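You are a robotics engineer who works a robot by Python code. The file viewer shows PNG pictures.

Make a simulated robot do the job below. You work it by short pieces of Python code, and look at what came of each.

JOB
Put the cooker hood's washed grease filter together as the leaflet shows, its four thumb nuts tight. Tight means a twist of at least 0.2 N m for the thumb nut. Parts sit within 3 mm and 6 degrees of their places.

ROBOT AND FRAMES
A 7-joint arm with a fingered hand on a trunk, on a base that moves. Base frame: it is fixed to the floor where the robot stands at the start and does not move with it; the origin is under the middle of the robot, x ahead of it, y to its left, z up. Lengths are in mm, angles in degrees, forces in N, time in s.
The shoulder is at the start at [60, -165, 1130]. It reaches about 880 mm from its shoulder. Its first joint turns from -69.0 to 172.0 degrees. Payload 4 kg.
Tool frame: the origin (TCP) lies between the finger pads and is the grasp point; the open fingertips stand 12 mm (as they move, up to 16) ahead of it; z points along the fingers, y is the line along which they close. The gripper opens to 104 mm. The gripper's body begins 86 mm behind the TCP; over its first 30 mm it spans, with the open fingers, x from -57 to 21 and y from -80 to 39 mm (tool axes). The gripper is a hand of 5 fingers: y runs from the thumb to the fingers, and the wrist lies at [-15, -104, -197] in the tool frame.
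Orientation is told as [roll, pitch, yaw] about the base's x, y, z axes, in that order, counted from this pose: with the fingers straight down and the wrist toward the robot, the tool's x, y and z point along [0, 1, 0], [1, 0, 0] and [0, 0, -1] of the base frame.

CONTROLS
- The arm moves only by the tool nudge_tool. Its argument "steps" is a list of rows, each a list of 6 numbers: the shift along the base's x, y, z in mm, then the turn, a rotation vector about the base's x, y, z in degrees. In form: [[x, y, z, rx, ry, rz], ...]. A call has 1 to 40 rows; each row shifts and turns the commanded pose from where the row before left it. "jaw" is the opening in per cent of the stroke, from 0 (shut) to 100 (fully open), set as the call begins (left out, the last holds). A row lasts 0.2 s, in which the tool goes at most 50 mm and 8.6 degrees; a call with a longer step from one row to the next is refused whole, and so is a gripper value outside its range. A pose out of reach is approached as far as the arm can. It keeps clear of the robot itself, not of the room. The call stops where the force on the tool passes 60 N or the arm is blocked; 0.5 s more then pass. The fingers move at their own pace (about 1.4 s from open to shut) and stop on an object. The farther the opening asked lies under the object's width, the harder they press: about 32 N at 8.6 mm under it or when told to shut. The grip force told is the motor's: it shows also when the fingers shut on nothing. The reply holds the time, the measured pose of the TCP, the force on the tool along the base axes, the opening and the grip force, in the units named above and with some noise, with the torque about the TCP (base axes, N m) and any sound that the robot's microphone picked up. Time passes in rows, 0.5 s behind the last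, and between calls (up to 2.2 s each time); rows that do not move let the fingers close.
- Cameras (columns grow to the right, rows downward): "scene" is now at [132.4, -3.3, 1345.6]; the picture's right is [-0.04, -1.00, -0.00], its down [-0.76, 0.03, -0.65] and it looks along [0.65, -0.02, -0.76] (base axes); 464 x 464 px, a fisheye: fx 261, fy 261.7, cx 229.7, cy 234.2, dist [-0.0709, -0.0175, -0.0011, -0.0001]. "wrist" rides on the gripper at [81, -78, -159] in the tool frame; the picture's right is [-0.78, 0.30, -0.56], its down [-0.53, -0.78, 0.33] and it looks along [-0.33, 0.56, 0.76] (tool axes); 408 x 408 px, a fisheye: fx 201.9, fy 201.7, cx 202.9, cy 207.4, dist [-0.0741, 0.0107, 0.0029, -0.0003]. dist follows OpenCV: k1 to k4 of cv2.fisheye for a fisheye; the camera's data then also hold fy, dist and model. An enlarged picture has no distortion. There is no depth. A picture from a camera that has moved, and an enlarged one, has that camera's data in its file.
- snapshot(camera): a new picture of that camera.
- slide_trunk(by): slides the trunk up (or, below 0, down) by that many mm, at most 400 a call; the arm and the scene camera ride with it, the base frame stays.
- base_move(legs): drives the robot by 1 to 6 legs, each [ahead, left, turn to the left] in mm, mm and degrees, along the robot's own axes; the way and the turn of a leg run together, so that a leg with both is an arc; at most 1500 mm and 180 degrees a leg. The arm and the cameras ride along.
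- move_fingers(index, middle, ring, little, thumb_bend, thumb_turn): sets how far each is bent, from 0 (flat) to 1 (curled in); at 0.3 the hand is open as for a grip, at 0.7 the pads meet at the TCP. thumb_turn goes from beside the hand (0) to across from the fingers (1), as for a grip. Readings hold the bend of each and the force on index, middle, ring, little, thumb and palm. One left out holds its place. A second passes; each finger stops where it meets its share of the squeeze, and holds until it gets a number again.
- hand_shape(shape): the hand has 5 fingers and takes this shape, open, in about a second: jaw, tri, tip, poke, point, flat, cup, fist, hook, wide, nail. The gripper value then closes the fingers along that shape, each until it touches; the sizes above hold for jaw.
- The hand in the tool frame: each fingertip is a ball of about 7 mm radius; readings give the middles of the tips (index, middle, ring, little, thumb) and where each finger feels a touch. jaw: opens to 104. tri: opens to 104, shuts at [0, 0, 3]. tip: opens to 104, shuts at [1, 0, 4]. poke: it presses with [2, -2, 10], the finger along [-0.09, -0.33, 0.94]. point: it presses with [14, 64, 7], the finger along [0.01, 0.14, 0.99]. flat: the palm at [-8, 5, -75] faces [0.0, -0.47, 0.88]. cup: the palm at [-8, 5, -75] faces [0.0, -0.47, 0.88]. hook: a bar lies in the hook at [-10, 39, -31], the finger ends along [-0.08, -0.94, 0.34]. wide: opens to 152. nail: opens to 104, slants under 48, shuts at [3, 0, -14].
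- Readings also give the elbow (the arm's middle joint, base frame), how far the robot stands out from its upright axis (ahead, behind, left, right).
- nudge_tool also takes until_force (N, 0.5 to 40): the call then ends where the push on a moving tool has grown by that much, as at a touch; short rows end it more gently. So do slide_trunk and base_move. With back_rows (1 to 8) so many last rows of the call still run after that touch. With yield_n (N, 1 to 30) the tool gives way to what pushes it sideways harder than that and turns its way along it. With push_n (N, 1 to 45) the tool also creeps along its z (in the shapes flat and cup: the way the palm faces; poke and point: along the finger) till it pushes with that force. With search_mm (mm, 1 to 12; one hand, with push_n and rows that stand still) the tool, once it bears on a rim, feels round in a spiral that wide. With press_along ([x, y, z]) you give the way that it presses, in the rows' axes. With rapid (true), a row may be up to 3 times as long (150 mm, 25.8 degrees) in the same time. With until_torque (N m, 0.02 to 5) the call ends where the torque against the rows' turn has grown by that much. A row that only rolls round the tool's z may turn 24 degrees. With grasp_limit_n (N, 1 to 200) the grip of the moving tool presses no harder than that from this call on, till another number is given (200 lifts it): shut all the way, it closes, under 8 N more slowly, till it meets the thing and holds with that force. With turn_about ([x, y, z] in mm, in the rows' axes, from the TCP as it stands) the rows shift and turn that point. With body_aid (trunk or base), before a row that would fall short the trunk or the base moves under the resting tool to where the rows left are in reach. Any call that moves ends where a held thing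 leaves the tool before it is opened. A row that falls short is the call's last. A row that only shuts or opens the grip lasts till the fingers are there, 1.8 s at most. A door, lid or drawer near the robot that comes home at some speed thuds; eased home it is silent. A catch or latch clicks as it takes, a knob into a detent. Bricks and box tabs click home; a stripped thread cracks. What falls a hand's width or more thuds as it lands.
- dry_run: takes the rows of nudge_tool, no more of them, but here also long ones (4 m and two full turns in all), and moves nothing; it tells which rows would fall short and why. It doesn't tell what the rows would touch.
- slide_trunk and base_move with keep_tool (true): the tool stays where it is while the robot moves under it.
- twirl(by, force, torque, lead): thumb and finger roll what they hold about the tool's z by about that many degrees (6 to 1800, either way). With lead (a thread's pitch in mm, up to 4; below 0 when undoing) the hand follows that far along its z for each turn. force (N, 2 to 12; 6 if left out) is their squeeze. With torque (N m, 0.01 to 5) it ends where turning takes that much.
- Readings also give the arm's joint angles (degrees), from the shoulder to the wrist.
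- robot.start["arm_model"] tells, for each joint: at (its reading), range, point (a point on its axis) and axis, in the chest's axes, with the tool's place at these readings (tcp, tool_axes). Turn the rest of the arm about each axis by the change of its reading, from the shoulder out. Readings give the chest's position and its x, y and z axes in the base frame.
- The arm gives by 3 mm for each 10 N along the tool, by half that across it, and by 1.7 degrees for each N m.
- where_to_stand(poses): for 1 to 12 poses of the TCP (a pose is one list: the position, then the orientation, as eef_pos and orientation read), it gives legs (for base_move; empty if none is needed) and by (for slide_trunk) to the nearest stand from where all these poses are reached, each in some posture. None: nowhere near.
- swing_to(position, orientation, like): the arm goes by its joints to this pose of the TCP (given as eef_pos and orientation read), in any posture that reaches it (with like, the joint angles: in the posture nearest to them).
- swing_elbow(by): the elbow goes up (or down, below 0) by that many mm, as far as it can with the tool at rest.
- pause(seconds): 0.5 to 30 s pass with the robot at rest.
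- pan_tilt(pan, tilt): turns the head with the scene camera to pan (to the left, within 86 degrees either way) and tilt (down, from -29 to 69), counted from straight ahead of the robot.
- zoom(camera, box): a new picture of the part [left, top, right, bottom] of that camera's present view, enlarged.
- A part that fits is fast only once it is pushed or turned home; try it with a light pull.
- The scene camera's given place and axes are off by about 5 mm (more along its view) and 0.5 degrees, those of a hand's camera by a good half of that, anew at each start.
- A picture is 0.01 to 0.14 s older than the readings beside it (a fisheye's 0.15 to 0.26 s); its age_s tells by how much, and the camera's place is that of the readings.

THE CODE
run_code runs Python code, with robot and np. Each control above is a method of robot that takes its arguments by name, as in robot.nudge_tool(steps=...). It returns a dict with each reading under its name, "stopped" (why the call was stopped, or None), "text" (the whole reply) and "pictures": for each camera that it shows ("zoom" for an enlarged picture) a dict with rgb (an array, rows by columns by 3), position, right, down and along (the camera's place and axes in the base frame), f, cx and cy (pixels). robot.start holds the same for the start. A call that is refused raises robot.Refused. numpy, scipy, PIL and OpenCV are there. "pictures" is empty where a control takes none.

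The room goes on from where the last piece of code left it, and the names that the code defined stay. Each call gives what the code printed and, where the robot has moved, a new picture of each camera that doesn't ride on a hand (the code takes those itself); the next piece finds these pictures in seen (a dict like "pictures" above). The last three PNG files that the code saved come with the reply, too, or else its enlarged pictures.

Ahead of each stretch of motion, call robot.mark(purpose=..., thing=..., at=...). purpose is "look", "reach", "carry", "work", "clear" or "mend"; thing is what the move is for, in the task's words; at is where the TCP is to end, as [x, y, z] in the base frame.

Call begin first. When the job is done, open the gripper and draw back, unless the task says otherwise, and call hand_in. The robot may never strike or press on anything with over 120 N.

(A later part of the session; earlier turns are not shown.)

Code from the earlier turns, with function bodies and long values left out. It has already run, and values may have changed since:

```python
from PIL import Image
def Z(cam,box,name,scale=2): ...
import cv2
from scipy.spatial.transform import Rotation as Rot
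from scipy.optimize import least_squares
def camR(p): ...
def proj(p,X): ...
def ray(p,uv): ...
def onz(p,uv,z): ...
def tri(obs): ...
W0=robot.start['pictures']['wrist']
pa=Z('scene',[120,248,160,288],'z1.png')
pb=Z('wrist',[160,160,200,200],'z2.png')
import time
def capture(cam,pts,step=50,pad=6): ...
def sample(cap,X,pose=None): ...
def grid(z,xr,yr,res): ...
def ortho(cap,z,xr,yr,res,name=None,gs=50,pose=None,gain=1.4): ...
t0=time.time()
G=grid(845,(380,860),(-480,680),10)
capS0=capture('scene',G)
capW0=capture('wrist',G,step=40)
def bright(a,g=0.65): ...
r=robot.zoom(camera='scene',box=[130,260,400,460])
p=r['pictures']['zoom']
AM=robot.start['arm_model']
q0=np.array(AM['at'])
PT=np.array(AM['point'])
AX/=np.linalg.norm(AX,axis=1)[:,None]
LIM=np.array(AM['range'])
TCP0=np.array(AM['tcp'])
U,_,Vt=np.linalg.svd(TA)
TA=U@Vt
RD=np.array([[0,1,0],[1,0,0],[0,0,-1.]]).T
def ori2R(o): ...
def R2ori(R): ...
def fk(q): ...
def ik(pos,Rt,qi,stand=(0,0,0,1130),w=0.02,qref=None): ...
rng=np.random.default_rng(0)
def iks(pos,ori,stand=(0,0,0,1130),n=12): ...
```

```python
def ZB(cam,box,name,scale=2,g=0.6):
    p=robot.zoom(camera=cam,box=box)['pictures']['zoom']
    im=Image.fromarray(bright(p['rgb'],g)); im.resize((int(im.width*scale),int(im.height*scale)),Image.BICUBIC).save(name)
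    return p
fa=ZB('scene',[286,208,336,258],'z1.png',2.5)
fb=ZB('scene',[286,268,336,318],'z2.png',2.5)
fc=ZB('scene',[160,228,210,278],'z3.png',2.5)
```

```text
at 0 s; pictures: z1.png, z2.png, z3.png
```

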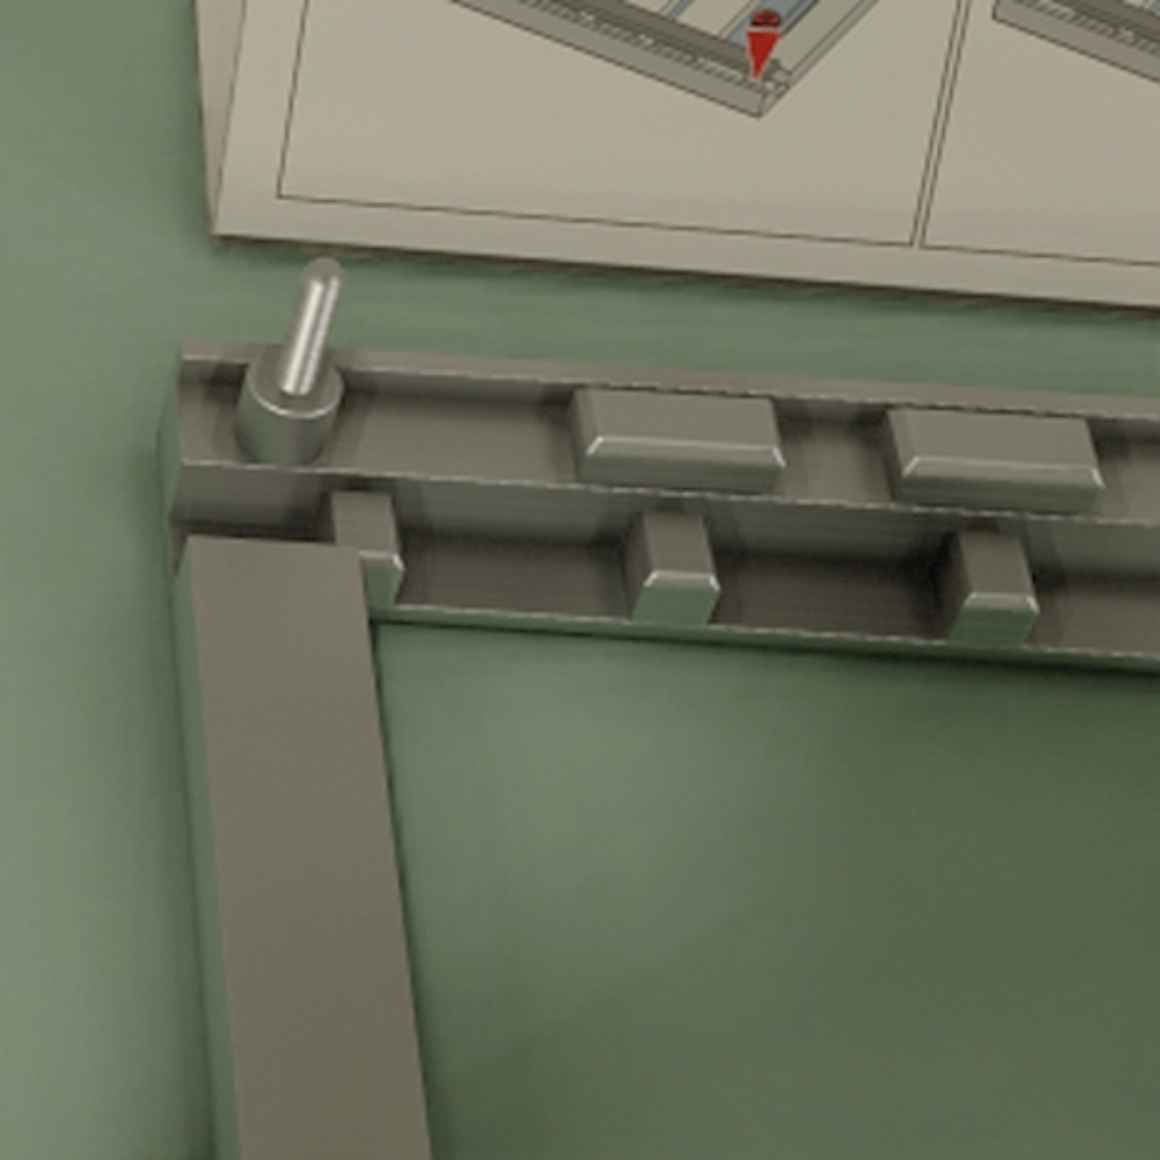

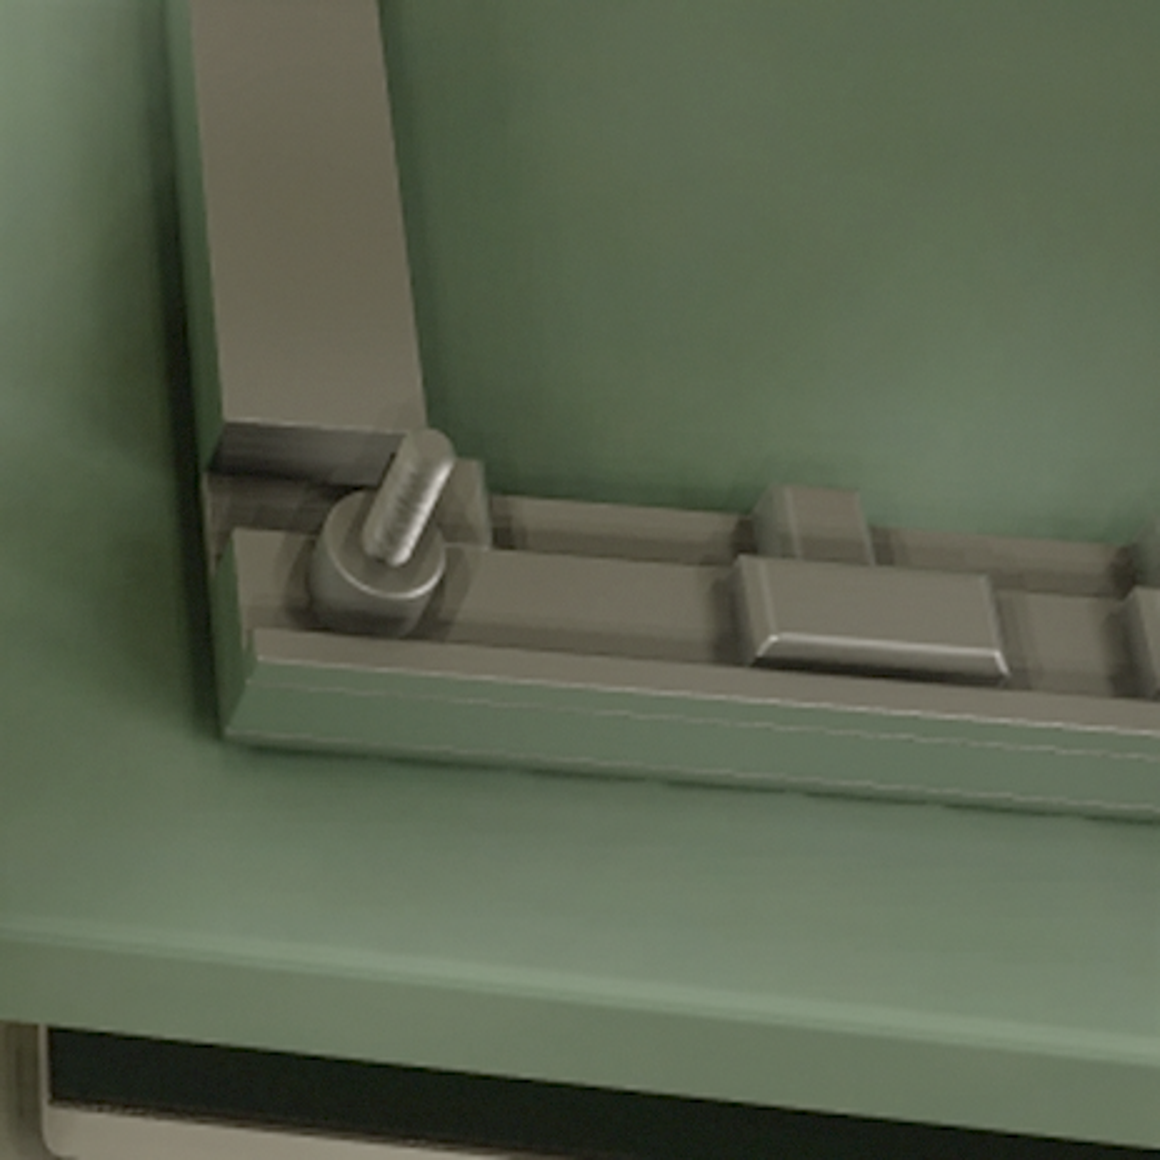

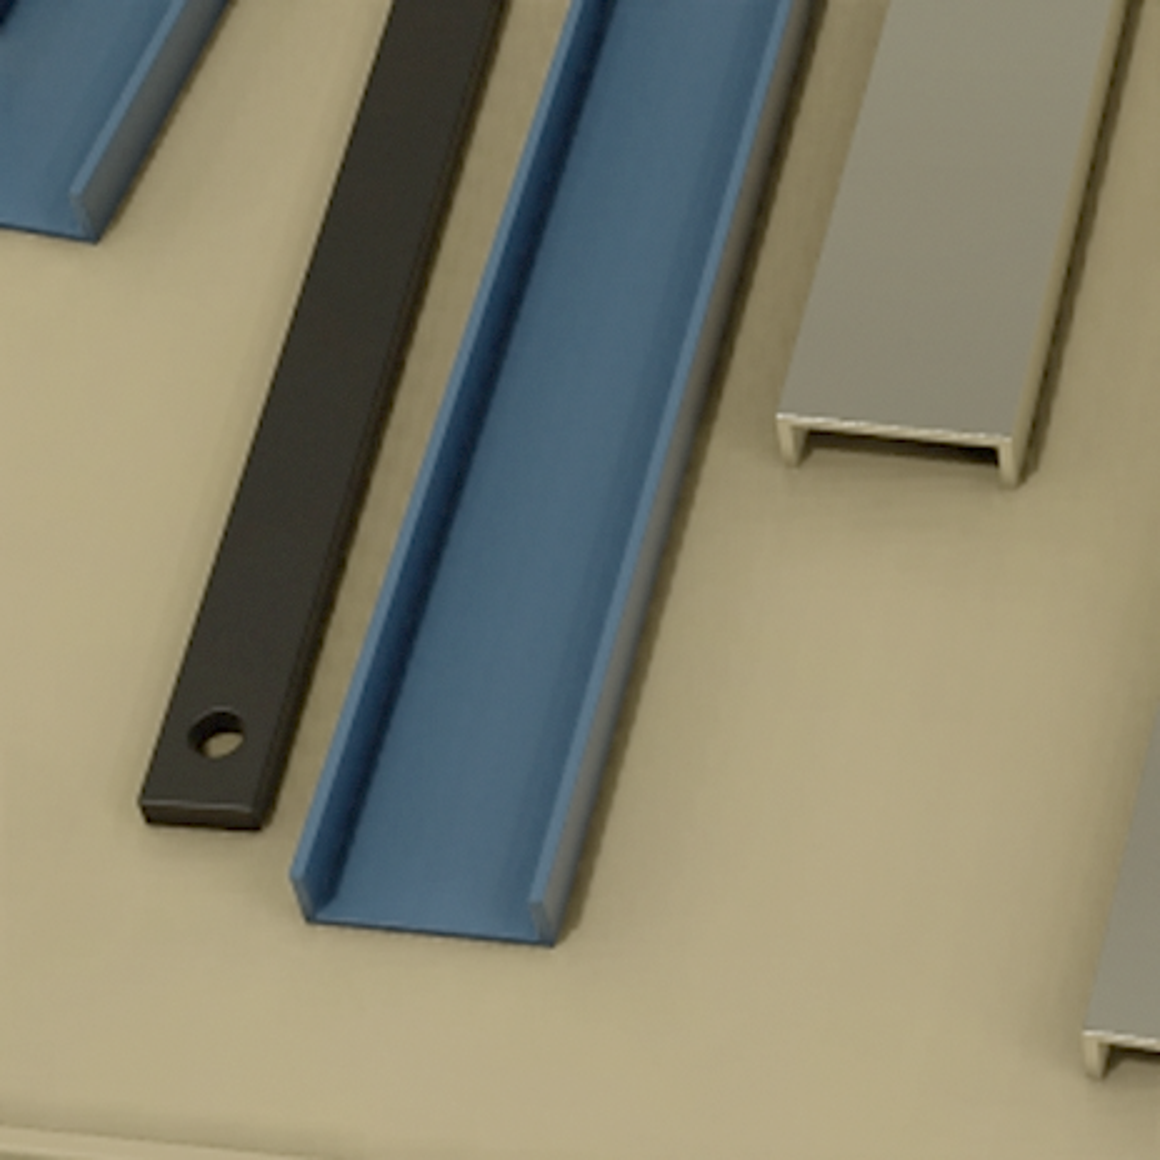

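```python
r=robot.dry_run(steps=[[290,-85,-100,0,0,83]]); print(r['text']); print(r.keys())
r=robot.dry_run(steps=[[290,-85,-100,0,0,83],[-80,-320,0,0,0,0],[-30,-240,0,0,0,0]]); print(r['text'])
r=robot.dry_run(steps=[[290,-85,-100,0,0,-97]]); print(r['text'])
P=[[548,95,860,0,0,82],[692,330,860,0,0,82],[705,392,860,0,0,82],[815,380,860,0,0,-8],[466,365,860,0,0,-8],[490,-220,870,0,0,83],[480,-316,870,0,0,83]]
print(robot.where_to_stand(poses=P)['text'])
print(robot.where_to_stand(poses=P+[[460,-460,870,0,0,83]])['text'])
```

```text
every row is in reach
fingertips at the last pose, as now bent (base frame): [[546.0, 153.0, 950.0], [563.0, 152.0, 949.0], [580.0, 150.0, 953.0], [595.0, 146.0, 972.0], [538.0, 37.0, 951.0]]
dict_keys(['stopped', 'text', 'every row is in reach', 'fingertips at the last pose, as now bent (base frame)', 'pictures'])
every row is in reach
fingertips at the last pose, as now bent (base frame): [[436.0, -407.0, 950.0], [453.0, -408.0, 949.0], [470.0, -410.0, 953.0], [485.0, -414.0, 972.0], [428.0, -523.0, 951.0]]
every row is in reach
fingertips at the last pose, as now bent (base frame): [[544.0, 37.0, 950.0], [527.0, 38.0, 949.0], [510.0, 40.0, 953.0], [496.0, 44.0, 972.0], [553.0, 154.0, 951.0]]
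legs: [[75.0, 75.0, 0.0], [0.0, 0.0, 60.0]]
by: 0.0
legs: [[75.0, 0.0, 0.0], [0.0, 0.0, 60.0]]
by: 0.0
at 0 s; pictures: scene
```

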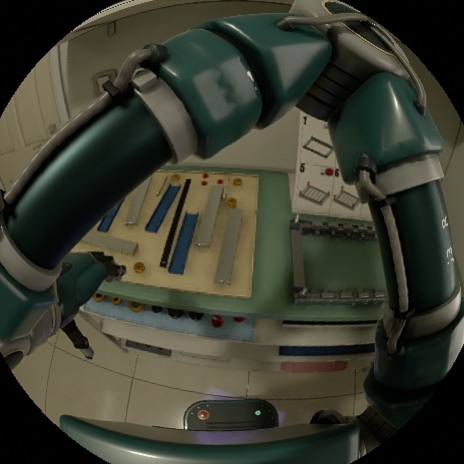

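```python
SH=PT[1].copy(); WT=TA.T@(PT[5]-TCP0); L1=np.linalg.norm(PT[3]-SH); L2=np.linalg.norm(PT[5]-PT[3])
print(WT,L1,L2)
_,_,P00,A00=fk(np.zeros(7)); print(P00,A00, fk(np.zeros(7))[:2])
R00=fk(np.zeros(7))[1]
def decomp(R,a1,a2,a3):
    # R = Rot(a1,t1)Rot(a2,t2)Rot(a3,t3), a's mutually perpendicular or a3=+-a1
    sols=[]
    v=R@a3
    A=a1@a3-(a1@a2)*(a2@a3); B=a1@np.cross(a2,a3); C=a1@v-(a1@a2)*(a2@a3)
    h=np.hypot(A,B); ph=np.arctan2(B,A); d=np.arccos(np.clip(C/h,-1,1))
    for t2 in (ph+d,ph-d):
        R2=Rot.from_rotvec(a2*t2).as_matrix(); u=R2@a3
        up=u-a1*(a1@u); vp=v-a1*(a1@v); t1=np.arctan2(a1@np.cross(up,vp),up@vp)
        R3=(Rot.from_rotvec(a1*t1).as_matrix()@R2).T@R
        t3=Rot.from_matrix(R3).as_rotvec()@a3
        sols.append((np.degrees([t1,t2,t3])+180)%360-180)
    return sols
def swivels(pos,R,stand,psis=np.arange(-20,181,10)):
    """psi: 0 elbow down, 90 out to the right, 180 up"""
    Rb=Rot.from_euler('z',stand[2],degrees=True).as_matrix(); c=np.array([stand[0],stand[1],stand[3]],float)
    pl=Rb.T@(np.asarray(pos,float)-c); Rl=Rb.T@R
    W=pl+Rl@WT; d=np.linalg.norm(W-SH); out=[]
    if d>L1+L2-2: return d,out
    u=(W-SH)/d; a=(L1**2-L2**2+d*d)/(2*d); h=np.sqrt(L1**2-a*a)
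    dn=np.array([0,0,-1.]); dn=dn-u*(u@dn); dn/=np.linalg.norm(dn); rt=np.cross(dn,u)
    for psi in psis:
        E=SH+a*u+h*(np.cos(np.radians(psi))*dn+np.sin(np.radians(psi))*rt)
        e1=(E-SH)/L1; e2=(W-E)/L2; n=np.cross(e1,e2); q4=np.degrees(np.arctan2(np.linalg.norm(n),e1@e2)); n/=np.linalg.norm(n)
        z0=(P00[3]-P00[1])/L1
        Rs=np.array([e1,n,np.cross(e1,n)]).T@np.array([z0,A00[3],np.cross(z0,A00[3])])
        R4=Rs@Rot.from_rotvec(A00[3]*np.radians(q4)).as_matrix()
        for s in decomp(Rs,*A00[:3]):
            for w in decomp(R4.T@Rl@R00.T,*A00[4:]):
                q=np.r_[s,q4,w]; m=np.minimum(q-LIM[:,0],LIM[:,1]-q).min()
                if m>0: out.append((psi,q,m,Rb@E+c))
    return d,out
def show(pos,ori,stand,zmin=960):
    d,o=swivels(pos,ori2R(ori),stand)
    print(pos,ori,'d=%.0f'%d)
    for psi,q,m,E in o:
        if E[2]>zmin and psi%20==0: print('    ',psi,q.round(0),round(m),E.round(0))
show([256.4,179.6,1052.9],[0,0,0],(0,0,0,1130))
for pos,ori in [([548,95,860],[0,0,83]),([490,-220,870],[0,0,83]),([460,-460,870],[0,0,83])]:
    show(pos,ori,(90,60,0,1200))
```

```text
[ -14.91 -104.39 -197.27] 340.5639734323053 320.6765660287636
[[  58.1   -94.8     0.  ]
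 [  58.09 -164.8     0.02]
 [  58.37 -164.81 -101.99]
 [  78.75 -164.78 -339.92]
 [  58.92 -164.87 -442.43]
 [  59.25 -164.97 -660.  ]
 [  59.27 -164.93 -714.96]] [[ 0. -1.  0.]
 [-1. -0. -0.]
 [ 0. -0. -1.]
 [-0. -1.  0.]
 [ 0. -0. -1.]
 [-0. -1.  0.]
 [ 0. -0. -1.]] (array([  24.2 , -149.95, -880.44]), array([[ 0. ,  0.8, -0.6],
       [ 1. , -0. , -0. ],
       [-0. , -0.6, -0.8]]))
[256.4, 179.6, 1052.9] [0, 0, 0] d=363
     100 [ 109.  -12.  -74.  113. -100.  115.  -59.] 0 [ 367.  -73. 1241.]
     100 [ 109.  -12.  -74.  113.   80. -115.  121.] 0 [ 367.  -73. 1241.]
     120 [126.  -9. -82. 113. -88.  98. -58.] 14 [ 327.  -93. 1326.]
     120 [126.  -9. -82. 113.  92. -98. 122.] 14 [ 327.  -93. 1326.]
     140 [143.  -8. -90. 113. -77.  82. -60.] 15 [ 261. -100. 1396.]
     140 [143.  -8. -90. 113. 103. -82. 120.] 15 [ 261. -100. 1396.]
     160 [159.  -9. -99. 113. -64.  66. -66.] 11 [ 177.  -92. 1441.]
     160 [159.  -9. -99. 113. 116. -66. 114.] 11 [ 177.  -92. 1441.]
[548, 95, 860] [0, 0, 83] d=437
     60 [  47.   32.  -60.   97. -105.   65.  147.] 25 [ 373. -273. 1007.]
     60 [ 47.  32. -60.  97.  75. -65. -33.] 47 [ 373. -273. 1007.]
     80 [ 65.  37. -83.  97. -93.  51. 150.] 22 [ 405. -295. 1083.]
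     80 [ 65.  37. -83.  97.  87. -51. -30.] 47 [ 405. -295. 1083.]
     100 [  84.   36. -107.   97.  -78.   36.  148.] 24 [ 432. -289. 1164.]
     100 [  84.   36. -107.   97.  102.  -36.  -32.] 40 [ 432. -289. 1164.]
     120 [ 100.   29. -129.   97.  -54.   23.  136.] 18 [ 451. -254. 1241.]
     120 [ 100.   29. -129.   97.  126.  -23.  -44.] 18 [ 451. -254. 1241.]
     140 [ 111.   17. -146.   97.   -2.   16.   96.] 1 [ 460. -195. 1303.]
[490, -220, 870] [0, 0, 83] d=430
     60 [  4.  56.  -1.  99. -88.  88. 107.] 27 [ 182. -385. 1010.]
     60 [  4.  56.  -1.  99.  92. -88. -73.] 27 [ 182. -385. 1010.]
     80 [ 10.  71. -19.  99. -74.  73. 105.] 42 [ 188. -424. 1087.]
     80 [ 10.  71. -19.  99. 106. -73. -75.] 42 [ 188. -424. 1087.]
     100 [ 62.  82. -83.  99. -58.  60.  98.] 45 [ 210. -438. 1170.]
     100 [ 62.  82. -83.  99. 122. -60. -82.] 42 [ 210. -438. 1170.]
     120 [-55. 107.  23.  99. -37.  49.  86.] 11 [ 248. -427. 1248.]
     120 [-55. 107.  23.  99. 143. -49. -94.] 11 [ 248. -427. 1248.]
     140 [-47. 123.   3.  99. -11.  42.  67.] 19 [ 295. -391. 1312.]
     160 [-48. 138.  -9.  99.  19.  43.  45.] 9 [ 347. -335. 1353.]
     160 [ -48.  138.   -9.   99. -161.  -43. -135.] 3 [ 347. -335. 1353.]
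[460, -460, 870] [0, 0, 83] d=573
     40 [  12.   53.   24.   60. -106.  115.   69.] 0 [ 207. -380. 1008.]
     40 [  12.   53.   24.   60.   74. -115. -111.] 0 [ 207. -380. 1008.]
     60 [  6.  63.  12.  60. -88. 106.  70.] 9 [ 183. -409. 1051.]
     60 [   6.   63.   12.   60.   92. -106. -110.] 9 [ 183. -409. 1051.]
     80 [  3.  73.  -2.  60. -71.  97.  68.] 18 [ 173. -430. 1103.]
     80 [   3.   73.   -2.   60.  109.  -97. -112.] 18 [ 173. -430. 1103.]
     100 [ 21.  84. -36.  60. -53.  89.  64.] 26 [ 181. -441. 1159.]
     100 [  21.   84.  -36.   60.  127.  -89. -116.] 26 [ 181. -441. 1159.]
     120 [-61.  98.  29.  60. -35.  82.  57.] 5 [ 204. -441. 1211.]
     120 [ -61.   98.   29.   60.  145.  -82. -123.] 5 [ 204. -441. 1211.]
     140 [-49. 108.  -0.  60. -16.  78.  49.] 17 [ 240. -428. 1254.]
     160 [-52. 119. -14.  60.   4.  77.  40.] 14 [ 285. -406. 1282.]
     180 [-59. 129. -25.  60.  24.  80.  30.] 7 [ 333. -376. 1291.]
     180 [ -59.  129.  -25.   60. -156.  -80. -150.] 7 [ 333. -376. 1291.]
at 0 s; pictures: none, as the robot has not moved
```

```python
Q4OFF=np.degrees(np.arccos(((P00[3]-P00[1])/L1)@((P00[5]-P00[3])/L2))); print(Q4OFF)
def swivels(pos,R,stand,psis=np.arange(-20,181,10)):
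    Rb=Rot.from_euler('z',stand[2],degrees=True).as_matrix(); c=np.array([stand[0],stand[1],stand[3]],float)
    pl=Rb.T@(np.asarray(pos,float)-c); Rl=Rb.T@R
    W=pl+Rl@WT; d=np.linalg.norm(W-SH); out=[]
    if d>L1+L2-2: return d,out
    u=(W-SH)/d; a=(L1**2-L2**2+d*d)/(2*d); h=np.sqrt(L1**2-a*a)
    dn=np.array([0,0,-1.]); dn=dn-u*(u@dn); dn/=np.linalg.norm(dn); rt=np.cross(dn,u)
    for psi in psis:
        E=SH+a*u+h*(np.cos(np.radians(psi))*dn+np.sin(np.radians(psi))*rt)
        e1=(E-SH)/L1; e2=(W-E)/L2; n=np.cross(e1,e2); q4=Q4OFF+np.degrees(np.arctan2(np.linalg.norm(n),e1@e2)); n/=np.linalg.norm(n)
        z0=(P00[3]-P00[1])/L1
        Rs=np.array([e1,n,np.cross(e1,n)]).T@np.array([z0,A00[3],np.cross(z0,A00[3])])
        R4=Rs@Rot.from_rotvec(A00[3]*np.radians(q4)).as_matrix()
        for s in decomp(Rs,*A00[:3]):
            for w in decomp(R4.T@Rl@R00.T,*A00[4:]):
                q=np.r_[s,q4,w]; m=np.minimum(q-LIM[:,0],LIM[:,1]-q).min()
                if m>0 and q[5]<0 and q[1]<90: out.append((psi,q,m,Rb@E+c))
    return d,out
ortho(capW0,220,(-350,600),(-500,650),1.2,'z1.png',gs=100)
wz=ZB('wrist',[120,215,290,345],'z2.png',2.5)
sz=ZB('scene',[170,300,380,385],'z3.png',2.5)
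```

```text
6.957001302491002
at 0 s; pictures: z1.png, z2.png, z3.png
```

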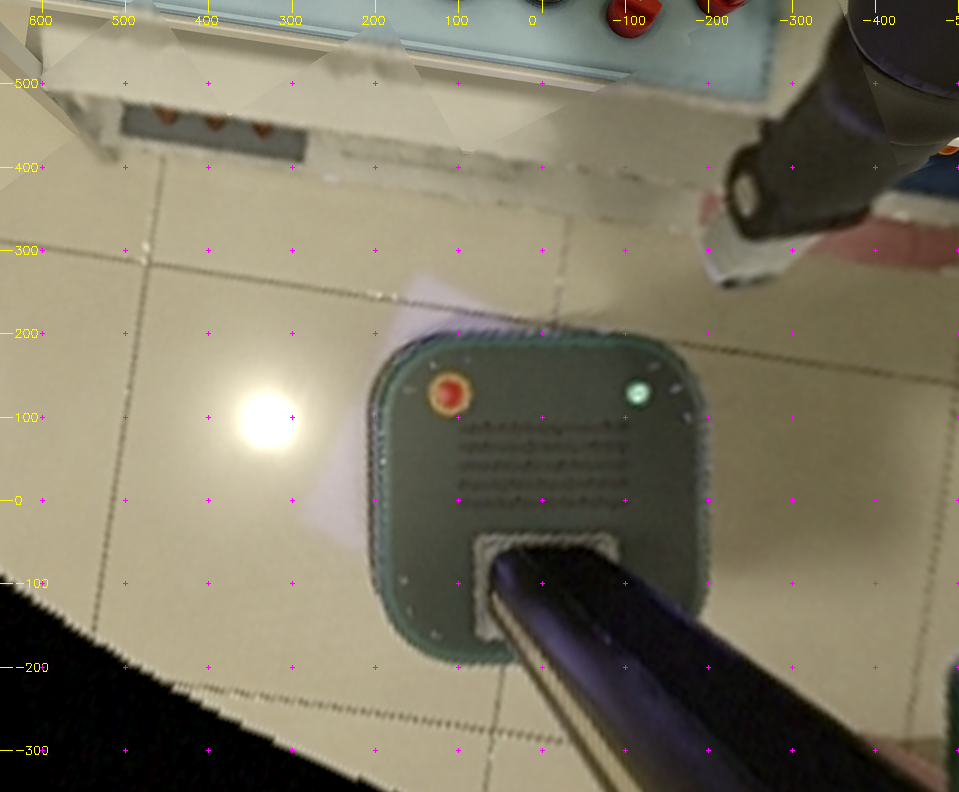

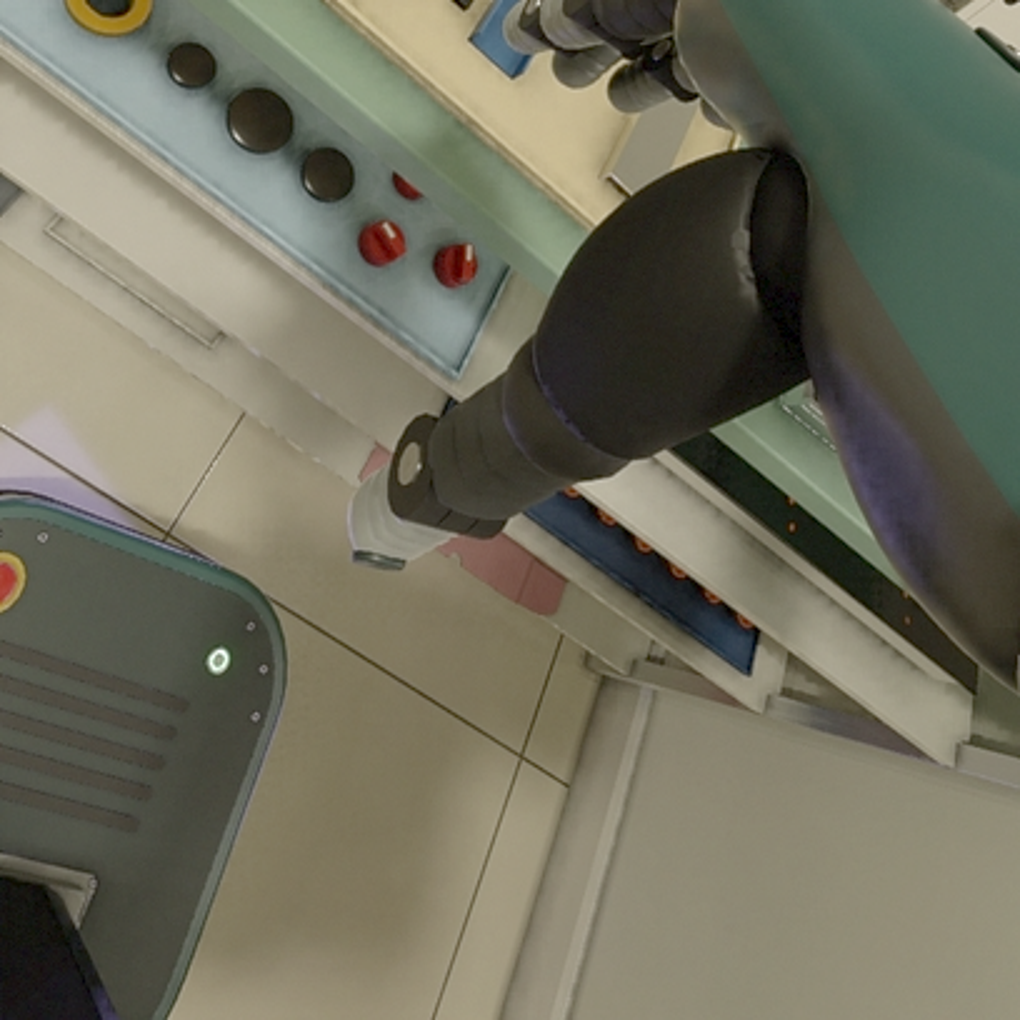

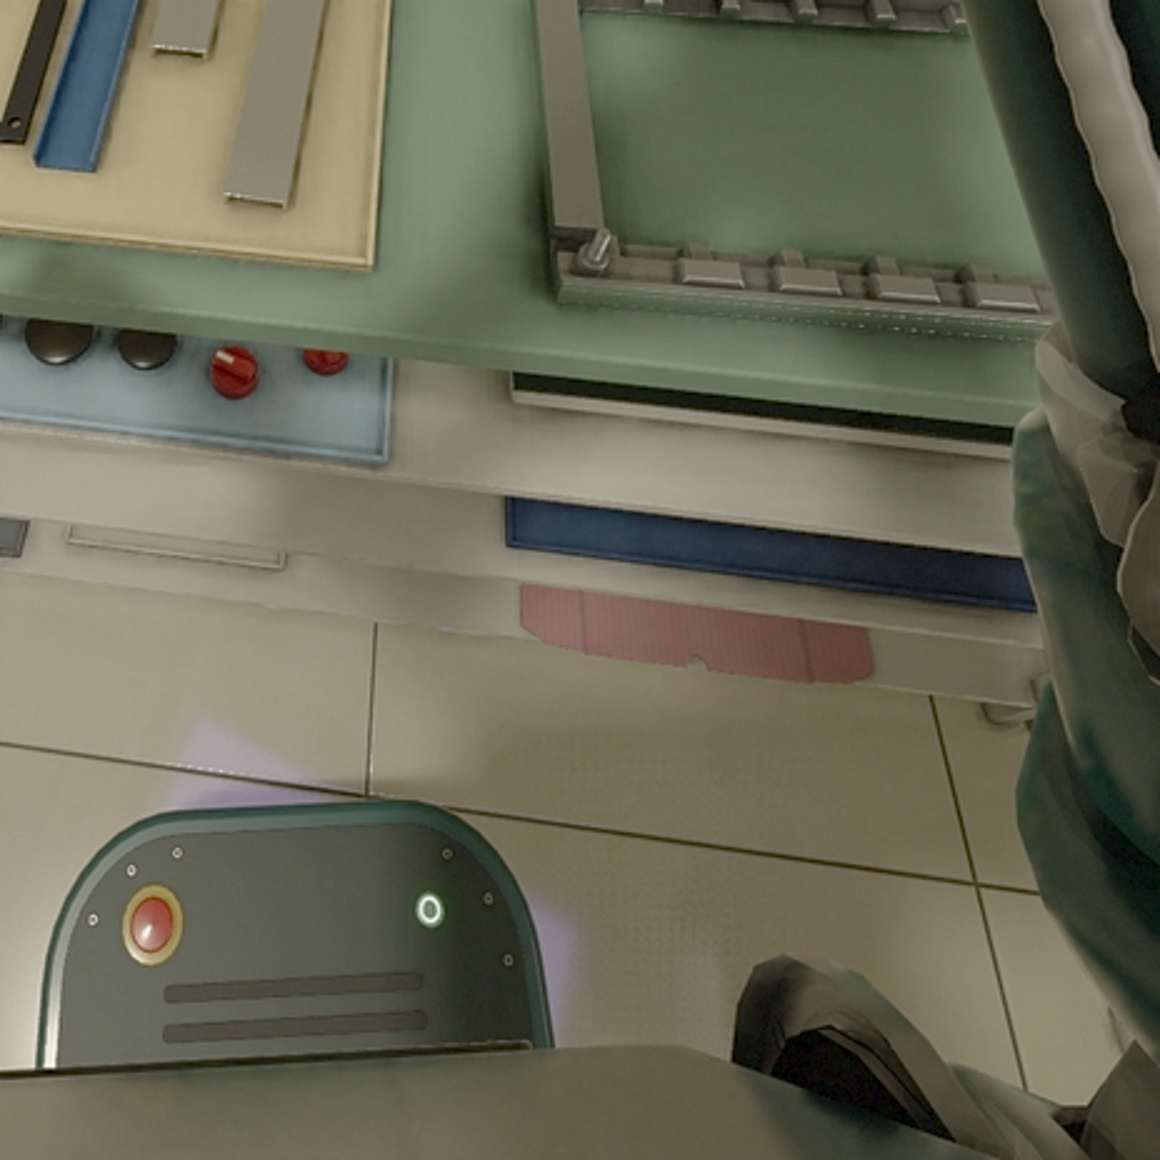

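```python
poses={'B1':([548,95,860],81),'B2':([672,165,860],75),'B3':([692,330,860],82),'B4':([705,392,860],81),'B5':([466,365,860],-9),'B6':([815,380,860],-8),
'G1':([640,30,860],81),'G2':([535,-20,860],79),'G3':([725,252,860],88),'G4':([550,335,860],-14),'G5':([650,475,860],77),'R1':([635,122,860],83),'R2':([700,515,860],81),
'W4':([880,400,860],25),'W1':([810,50,860],10),'s1':([488,-222,870],83),'s1h':([488,-222,950],83),'s3':([476,-318,870],83),'s6':([458,-460,870],83),'s6h':([458,-460,930],83),'rf':([580,-355,880],-7),'rn':([362,-328,880],-7),
'n1':([598,-212,890],0),'n2':([562,-500,890],-20),'n3':([380,-185,890],0),'n4':([344,-473,890],-30)}
for stand in [(105,140,35,1130),(105,140,35,1180),(110,160,25,1150),(105,140,45,1150)]:
    print(stand)
    for k,(p,y) in poses.items():
        d,o=swivels(p,ori2R([0,0,y]),stand)
        o=[a for a in o if a[3][2]>980 and a[2]>5]
        print('  ',k,round(d),[int(a[0]) for a in o][:1],[int(a[0]) for a in o][-1:], ([a for a in o if a[0]==80] or [[0,np.zeros(1)]])[0][1].round(0))
```

```text
(105, 140, 35, 1130)
   B1 312 [70] [80] [-50.  66.  45. 131.  90. -60. -27.]
   B2 419 [70] [100] [ 19.  75. -22. 108.  88. -57. -20.]
   B3 488 [60] [120] [ 67.  55. -70.  92.  86. -56. -15.]
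   B4 525 [60] [130] [ 72.  45. -75.  82.  85. -55. -13.]
   B5 355 [100] [150] [0.]
   B6 579 [50] [130] [ 77.  29. -79.  65.  41. -82.  80.]
   G1 414 [70] [180] [-46.  70.  45. 110. 102. -66. -47.]
   G2 335 [70] [180] [0.]
   G3 506 [60] [120] [ 62.  62. -63.  87.  98. -60. -37.]
   G4 373 [90] [140] [0.]
   G5 520 [60] [130] [ 75.  35. -79.  83.  73. -54.   7.]
   R1 397 [70] [90] [-14.  75.  12. 113.  95. -61. -33.]
   R2 589 [50] [130] [ 78.  25. -80.  61.  86. -53. -13.]
   W4 628 [-20] [130] [ 79.  26. -78.  44.  59. -55.  33.]
   W1 469 [70] [100] [ 20.  76. -21.  97.  53. -63.  42.]
   s1 444 [] [] [0.]
   s1h 439 [] [] [0.]
   s3 520 [] [] [0.]
   s6 643 [] [] [0.]
   s6h 640 [] [] [0.]
   rf 459 [60] [60] [0.]
   rn 372 [] [] [0.]
   n1 365 [] [] [0.]
   n2 560 [50] [50] [0.]
   n3 244 [] [] [0.]
   n4 474 [] [] [0.]
(105, 140, 35, 1180)
   B1 327 [70] [90] [-44.  63.  32. 128.  84. -57. -30.]
   B2 431 [60] [110] [ 14.  71. -22. 106.  84. -54. -23.]
   B3 498 [60] [120] [ 60.  53. -68.  89.  83. -51. -18.]
   B4 534 [50] [130] [ 67.  44. -74.  79.  83. -50. -16.]
   B5 368 [100] [140] [0.]
   B6 588 [30] [130] [ 72.  28. -79.  62.  39. -77.  82.]
   G1 426 [60] [90] [-39.  67.  34. 107.  98. -63. -50.]
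   G2 349 [60] [170] [0.]
   G3 516 [50] [120] [ 55.  60. -60.  84.  96. -57. -40.]
   G4 386 [90] [130] [0.]
   G5 529 [50] [130] [ 70.  33. -79.  81.  70. -50.   5.]
   R1 409 [60] [100] [-12.  71.   4. 111.  91. -57. -36.]
   R2 597 [-20] [130] [ 73.  23. -80.  58.  85. -49. -16.]
   W4 636 [-20] [140] [ 75.  24. -78.  39.  58. -50.  32.]
   W1 479 [60] [110] [ 16.  72. -21.  94.  48. -58.  43.]
   s1 453 [60] [70] [0.]
   s1h 440 [60] [60] [0.]
   s3 528 [60] [60] [0.]
   s6 650 [] [] [0.]
   s6h 642 [] [] [0.]
   rf 468 [60] [60] [0.]
   rn 383 [60] [60] [0.]
   n1 374 [60] [70] [0.]
   n2 566 [30] [60] [0.]
   n3 257 [] [] [0.]
   n4 481 [50] [60] [0.]
(110, 160, 25, 1150)
   B1 331 [70] [90] [-21.  72.  12. 127.  88. -59. -29.]
   B2 438 [70] [110] [ 46.  67. -52. 104.  88. -56. -23.]
   B3 506 [60] [130] [ 70.  44. -75.  87.  87. -54. -19.]
   B4 542 [50] [130] [ 73.  34. -79.  77.  86. -53. -17.]
   B5 367 [100] [160] [0.]
   B6 596 [40] [140] [ 77.  17. -81.  58.  41. -78.  78.]
   G1 431 [70] [100] [ -9.  74.   6. 106. 101. -64. -48.]
   G2 350 [70] [180] [-55.  61.  50. 123.  99. -67. -50.]
   G3 525 [60] [120] [ 67.  51. -71.  82.  99. -59. -40.]
   G4 388 [90] [140] [0.]
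   G5 536 [60] [140] [ 75.  24. -82.  79.  74. -52.   3.]
   R1 416 [70] [110] [ 27.  72. -33. 109.  94. -60. -36.]
   R2 605 [30] [130] [ 77.  13. -82.  55.  88. -51. -19.]
   W4 645 [-20] [140] [ 79.  12. -80.  33.  62. -51.  27.]
   W1 487 [60] [110] [ 48.  67. -51.  92.  52. -60.  41.]
   s1 453 [60] [70] [0.]
   s1h 445 [60] [60] [0.]
   s3 527 [70] [70] [0.]
   s6 648 [] [] [0.]
   s6h 643 [] [] [0.]
   rf 467 [60] [70] [0.]
   rn 373 [] [] [0.]
   n1 375 [60] [180] [0.]
   n2 565 [40] [60] [0.]
   n3 247 [] [] [0.]
   n4 473 [] [] [0.]
(105, 140, 45, 1150)
   B1 308 [70] [70] [0.]
   B2 407 [70] [90] [-33.  71.  30. 111.  87. -57. -23.]
   B3 468 [60] [110] [ 48.  67. -52.  97.  84. -54. -15.]
   B4 502 [60] [120] [ 61.  58. -65.  88.  83. -53. -12.]
   B5 331 [100] [140] [0.]
   B6 555 [50] [130] [ 71.  44. -74.  73.  40. -83.  83.]
   G1 412 [70] [180] [-61.  57.  60. 110. 102. -66. -51.]
   G2 341 [70] [70] [0.]
   G3 490 [60] [110] [ 33.  72. -35.  91.  97. -59. -38.]
   G4 348 [100] [130] [0.]
   G5 495 [60] [130] [ 68.  48. -73.  90.  70. -53.  10.]
   R1 389 [70] [180] [-49.  65.  46. 115.  94. -61. -37.]
   R2 564 [50] [130] [ 72.  40. -76.  70.  82. -52.  -9.]
   W4 605 [30] [130] [ 73.  43. -73.  55.  55. -56.  38.]
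   W1 459 [60] [90] [-33.  72.  32.  99.  52. -61.  40.]
   s1 461 [60] [60] [0.]
   s1h 453 [] [] [0.]
   s3 540 [] [] [0.]
   s6 665 [] [] [0.]
   s6h 661 [] [] [0.]
   rf 477 [60] [60] [0.]
   rn 401 [60] [60] [0.]
   n1 377 [60] [60] [0.]
   n2 581 [30] [50] [0.]
   n3 272 [] [] [0.]
   n4 502 [50] [50] [0.]
at 0 s; pictures: none, as the robot has not moved
```

```python
poses['s4']=([470,-365,870],83); poses['s5']=([464,-413,870],83)
for stand in [(150,290,-7,1130),(150,290,-7,1180),(125,90,-7,1130),(125,90,-7,1180),(110,0,-7,1180)]:
    print(stand)
    for k,(p,y) in poses.items():
        d,o=swivels(p,ori2R([0,0,y]),stand)
        o=[a for a in o if a[3][2]>980 and a[2]>5]
        print('  ',k,round(d),[int(a[0]) for a in o][:1],[int(a[0]) for a in o][-1:], ([a for a in o if a[0]==80] or [[0,np.zeros(1)]])[0][1].round(0))
```

```text
(150, 290, -7, 1130)
   B1 388 [70] [110] [ 54.  65. -60. 115. 102. -66. -47.]
   B2 481 [70] [130] [ 71.  44. -76.  94. 100. -62. -40.]
   B3 521 [60] [130] [ 76.  21. -83.  83.  97. -59. -33.]
   B4 547 [60] [130] [ 78.  11. -84.  75.  95. -57. -30.]
   B5 310 [100] [140] [0.]
   B6 588 [50] [140] [ 79.  -4. -86.  61.  43. -75.  71.]
   G1 496 [60] [120] [ 65.  58. -67.  90. 110. -73. -63.]
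   G2 427 [70] [100] [ 33.  73. -36. 107. 109. -75. -64.]
   G3 554 [60] [120] [ 77.  25. -81.  73. 107. -66. -54.]
   G4 351 [80] [150] [  75.   12.  -92.  123.   41. -110.  111.]
   G5 523 [60] [140] [ 77.   4. -87.  82.  82. -54.  -8.]
   R1 467 [70] [120] [ 68.  51. -72.  97. 105. -67. -52.]
   R2 592 [40] [130] [ 79.  -7. -86.  60.  93. -55. -26.]
   W4 648 [40] [140] [ 81. -13. -84.  30.  70. -50.  14.]
   W1 537 [60] [130] [ 74.  41. -76.  78.  64. -56.  23.]
   s1 543 [60] [100] [ 19.  78. -15.  77. 115. -97. -97.]
   s1h 540 [70] [90] [  42.   84.  -33.   78.  121. -102.  -93.]
   s3 619 [80] [120] [  51.   75.  -45.   48.  111. -107. -116.]
   s6 740 [] [] [0.]
   s6h 737 [] [] [0.]
   rf 559 [50] [100] [ 18.  79. -14.  72.  90. -56. -19.]
   rn 458 [60] [180] [0.]
   n1 464 [60] [90] [  6.  79.  -3.  98.  79. -57.   2.]
   n2 658 [-20] [130] [ 76.  67. -68.  19. 104. -59. -43.]
   n3 334 [70] [180] [0.]
   n4 558 [50] [180] [0.]
   s4 658 [110] [130] [0.]
   s5 699 [] [] [0.]
(150, 290, -7, 1180)
   B1 401 [60] [120] [ 46.  63. -59. 112.  97. -63. -51.]
   B2 491 [60] [130] [ 66.  43. -76.  91.  97. -58. -43.]
   B3 530 [50] [130] [ 72.  20. -84.  80.  95. -55. -37.]
   B4 556 [40] [130] [ 73.  11. -86.  73.  94. -53. -33.]
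   B5 326 [90] [130] [0.]
   B6 596 [20] [140] [ 75.  -5. -88.  58.  40. -70.  72.]
   G1 506 [50] [120] [ 58.  56. -65.  87. 107. -70. -67.]
   G2 438 [60] [110] [ 26.  70. -34. 104. 105. -72. -68.]
   G3 563 [40] [120] [ 72.  24. -82.  70. 105. -63. -58.]
   G4 364 [70] [150] [  71.   12.  -98.  120.   34. -105.  112.]
   G5 532 [50] [140] [ 73.   4. -90.  80.  80. -50. -10.]
   R1 477 [60] [120] [ 62.  50. -72.  95. 102. -64. -55.]
   R2 600 [30] [130] [ 75.  -8. -89.  57.  93. -51. -29.]
   W4 656 [50] [120] [ 77. -16. -86.  22.  72. -45.   9.]
   W1 546 [50] [130] [ 68.  40. -76.  76.  61. -51.  23.]
   s1 551 [60] [110] [  16.   74.  -15.   74.  111.  -94. -101.]
   s1h 541 [70] [100] [ 24.  80. -18.  77. 117. -99. -95.]
   s3 626 [70] [130] [  44.   71.  -40.   45.  108. -104. -120.]
   s6 746 [] [] [0.]
   s6h 739 [] [] [0.]
   rf 566 [30] [110] [ 15.  75. -13.  69.  88. -52. -21.]
   rn 466 [60] [180] [0.]
   n1 471 [50] [100] [  4.  75.  -5.  96.  75. -53.   0.]
   n2 663 [] [] [0.]
   n3 344 [60] [180] [0.]
   n4 564 [30] [180] [-57.  65.  62.  70.  90. -53. -23.]
   s4 664 [] [] [0.]
   s5 705 [] [] [0.]
(125, 90, -7, 1130)
   B1 397 [70] [130] [ 72.  37. -82. 113.  85. -57. -15.]
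   B2 522 [60] [130] [ 77.  17. -84.  83.  90. -56. -21.]
   B3 616 [50] [120] [ 79. -13. -86.  50.  97. -56. -33.]
   B4 658 [] [] [0.]
   B5 494 [] [] [0.]
   B6 719 [] [] [0.]
   G1 481 [70] [130] [ 73.  37. -79.  94.  99. -61. -38.]
   G2 377 [70] [120] [ 64.  55. -72. 118.  93. -60. -30.]
   G3 622 [20] [120] [ 80.  -6. -84.  47. 106. -62. -50.]
   G4 517 [] [] [0.]
   G5 661 [] [] [0.]
   R1 490 [60] [130] [ 75.  25. -82.  91.  94. -58. -30.]
   R2 730 [] [] [0.]
   W4 762 [] [] [0.]
   W1 561 [50] [140] [ 78.  17. -82.  71.  54. -61.  43.]
   s1 415 [70] [100] [ 26.  75. -28. 109. 111. -78. -67.]
   s1h 410 [60] [90] [ 50.  80. -42. 110. 119. -82. -62.]
   s3 470 [60] [100] [ 12.  77. -11.  96. 114. -87. -81.]
   s6 572 [70] [100] [  29.   78.  -24.   67.  114. -101. -104.]
   s6h 569 [70] [100] [  46.   82.  -38.   68.  118. -104. -100.]
   rf 420 [70] [100] [ 13.  77. -13. 108.  64. -60.  24.]
   rn 272 [70] [70] [0.]
   n1 364 [70] [110] [ 51.  71. -53. 120.  56. -67.  42.]
   n2 498 [60] [90] [  3.  80.   1.  89.  71. -58.  14.]
   n3 170 [] [] [0.]
   n4 365 [70] [180] [0.]
   s4 502 [60] [100] [ 11.  78.  -9.  88. 115. -91. -88.]
   s5 536 [60] [100] [ 17.  78. -14.  79. 115. -96. -96.]
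(125, 90, -7, 1180)
   B1 409 [60] [130] [ 67.  36. -84. 111.  81. -53. -18.]
   B2 531 [50] [130] [ 73.  16. -86.  80.  88. -52. -24.]
   B3 623 [50] [120] [ 75. -14. -89.  46.  98. -52. -37.]
   B4 665 [] [] [0.]
   B5 504 [] [] [0.]
   B6 725 [] [] [0.]
   G1 491 [60] [130] [ 68.  36. -80.  91.  96. -58. -41.]
   G2 390 [60] [120] [ 58.  54. -73. 115.  89. -57. -33.]
   G3 629 [20] [120] [ 76.  -7. -87.  43. 106. -59. -55.]
   G4 526 [] [] [0.]
   G5 669 [] [] [0.]
   R1 500 [50] [130] [ 71.  25. -84.  89.  92. -55. -33.]
   R2 737 [] [] [0.]
   W4 768 [] [] [0.]
   W1 569 [40] [140] [ 73.  16. -84.  68.  50. -56.  43.]
   s1 425 [60] [110] [ 20.  72. -27. 107. 106. -75. -70.]
   s1h 411 [50] [100] [ 33.  77. -31. 110. 114. -79. -65.]
   s3 479 [60] [110] [  9.  73. -12.  94. 110. -84. -85.]
   s6 580 [60] [110] [  24.   74.  -22.   64.  111.  -98. -107.]
   s6h 571 [70] [100] [  31.   79.  -26.   67.  115. -101. -103.]
   rf 429 [60] [100] [  9.  73. -14. 106.  59. -55.  24.]
   rn 286 [60] [170] [0.]
   n1 374 [60] [110] [ 41.  68. -50. 118.  49. -63.  42.]
   n2 504 [50] [100] [  2.  75.  -2.  88.  67. -53.  14.]
   n3 189 [] [] [0.]
   n4 374 [60] [180] [0.]
   s4 510 [50] [110] [  9.  74. -11.  86. 111. -89. -92.]
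   s5 544 [60] [110] [ 14.  74. -14.  76. 111. -93. -99.]
(110, 0, -7, 1180)
   B1 447 [60] [140] [ 71.  21. -89. 102.  77. -52.  -9.]
   B2 575 [40] [130] [ 74.   2. -88.  66.  88. -50. -22.]
   B3 684 [] [] [0.]
   B4 730 [] [] [0.]
   B5 591 [] [] [0.]
   B6 796 [] [] [0.]
   G1 515 [50] [130] [ 71.  23. -84.  85.  93. -55. -34.]
   G2 404 [60] [130] [ 66.  40. -83. 112.  81. -53. -19.]
   G3 680 [] [] [0.]
   G4 609 [] [] [0.]
   G5 742 [] [] [0.]
   R1 538 [50] [130] [ 73.  10. -87.  78.  91. -53. -29.]
   R2 809 [] [] [0.]
   W4 833 [] [] [0.]
   W1 605 [10] [140] [ 75.   1. -86.  54.  50. -56.  45.]
   s1 393 [60] [110] [ 39.  67. -50. 114. 101. -67. -56.]
   s1h 378 [50] [110] [ 55.  71. -55. 117. 109. -71. -50.]
   s3 431 [60] [110] [ 20.  72. -27. 106. 107. -76. -71.]
   s6 516 [50] [110] [ 12.  74. -13.  84. 111. -89. -93.]
   s6h 506 [60] [100] [ 16.  78. -13.  87. 116. -92. -89.]
   rf 390 [60] [110] [ 30.  71. -39. 115.  48. -61.  42.]
   rn 219 [] [] [0.]
   n1 363 [60] [120] [ 58.  58. -70. 121.  42. -70.  57.]
   n2 447 [60] [100] [  7.  75. -10. 102.  56. -58.  32.]
   n3 161 [] [] [0.]
   n4 296 [60] [70] [0.]
   s4 456 [60] [110] [ 14.  73. -19. 100. 109. -80. -79.]
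   s5 485 [50] [110] [ 11.  73. -14.  93. 110. -85. -86.]
at 0 s; pictures: none, as the robot has not moved
```

```python
def u2(p,s): return ((p[0]+.5)/s-.5,(p[1]+.5)/s-.5)
def height(p,base_uv,top_uv,z,s=2.5):
    B=onz(p,u2(base_uv,s),z); d=ray(p,u2(top_uv,s)); o=p['position']
    t=((B-o)[:2]@d[:2])/(d[:2]@d[:2]); return B,(o+t*d)[2]-z
a=onz(fc,u2((308,922),2.5),848); b=onz(fc,u2((553,946),2.5),848); print(a,b,np.linalg.norm(a-b))
print(height(fc,(308,922),(292,877),848),height(fc,(553,946),(540,903),848))
print('grey',height(fc,(783,464),(777,414),848),height(fc,(1017,487),(1012,437),848))
print('bar',height(fc,(147,824),(140,800),848),height(fc,(260,830),(255,806),848))
print('frame corner',height(fb,(225,737),(258,657),845))
for nm,p,uv,z in [('rail top l',fb,(224,420),857),('rail top r',fb,(428,430),857),('rail far l',fa,(188,536),857),('rail far r',fa,(360,546),857),
  ('tooth2 bl',fa,(632,621),849),('tooth2 br',fa,(707,625),849),('tooth3 bl',fa,(947,638),849),('tooth3 br',fa,(1025,643),849),('t1 br',fa,(392,607),849)]:
    print(nm,onz(p,u2(uv,2.5),z))
G=grid(845,(420,920),(-100,560),10)
ortho(capS0,848,(420,840),(-80,240),0.35,'z1.png'); ortho(capW0,848,(420,920),(60,570),0.45,'z2.png');
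```

```text
[449.36 124.33 848.  ] [444.37  91.18 848.  ] 33.52453311334179
(array([449.36, 124.33, 848.  ]), np.float64(11.130610382921759)) (array([444.37,  91.18, 848.  ]), np.float64(10.737684267660597))
grey (array([525.13,  64.38, 848.  ]), np.float64(11.578932201905218)) (array([519.61,  30.21, 848.  ]), np.float64(11.680945021074876))
bar (array([465.86, 148.16, 848.  ]), np.float64(5.693997441741885)) (array([464.31, 132.62, 848.  ]), np.float64(5.6197332947944005))
frame corner (array([ 360.68, -149.26,  845.  ]), np.float64(21.391582525486797))
rail top l [ 397.42 -154.4   857.  ]
rail top r [ 395.06 -179.81  857.  ]
rail far l [ 561.85 -175.93  857.  ]
rail far r [ 558.87 -201.48  857.  ]
tooth2 bl [ 549.28 -242.47  849.  ]
tooth2 br [ 548.07 -253.58  849.  ]
tooth3 bl [ 544.17 -289.    849.  ]
tooth3 br [ 542.75 -300.42  849.  ]
t1 br [ 553.41 -206.85  849.  ]
at 0 s; pictures: z1.png, z2.png
```

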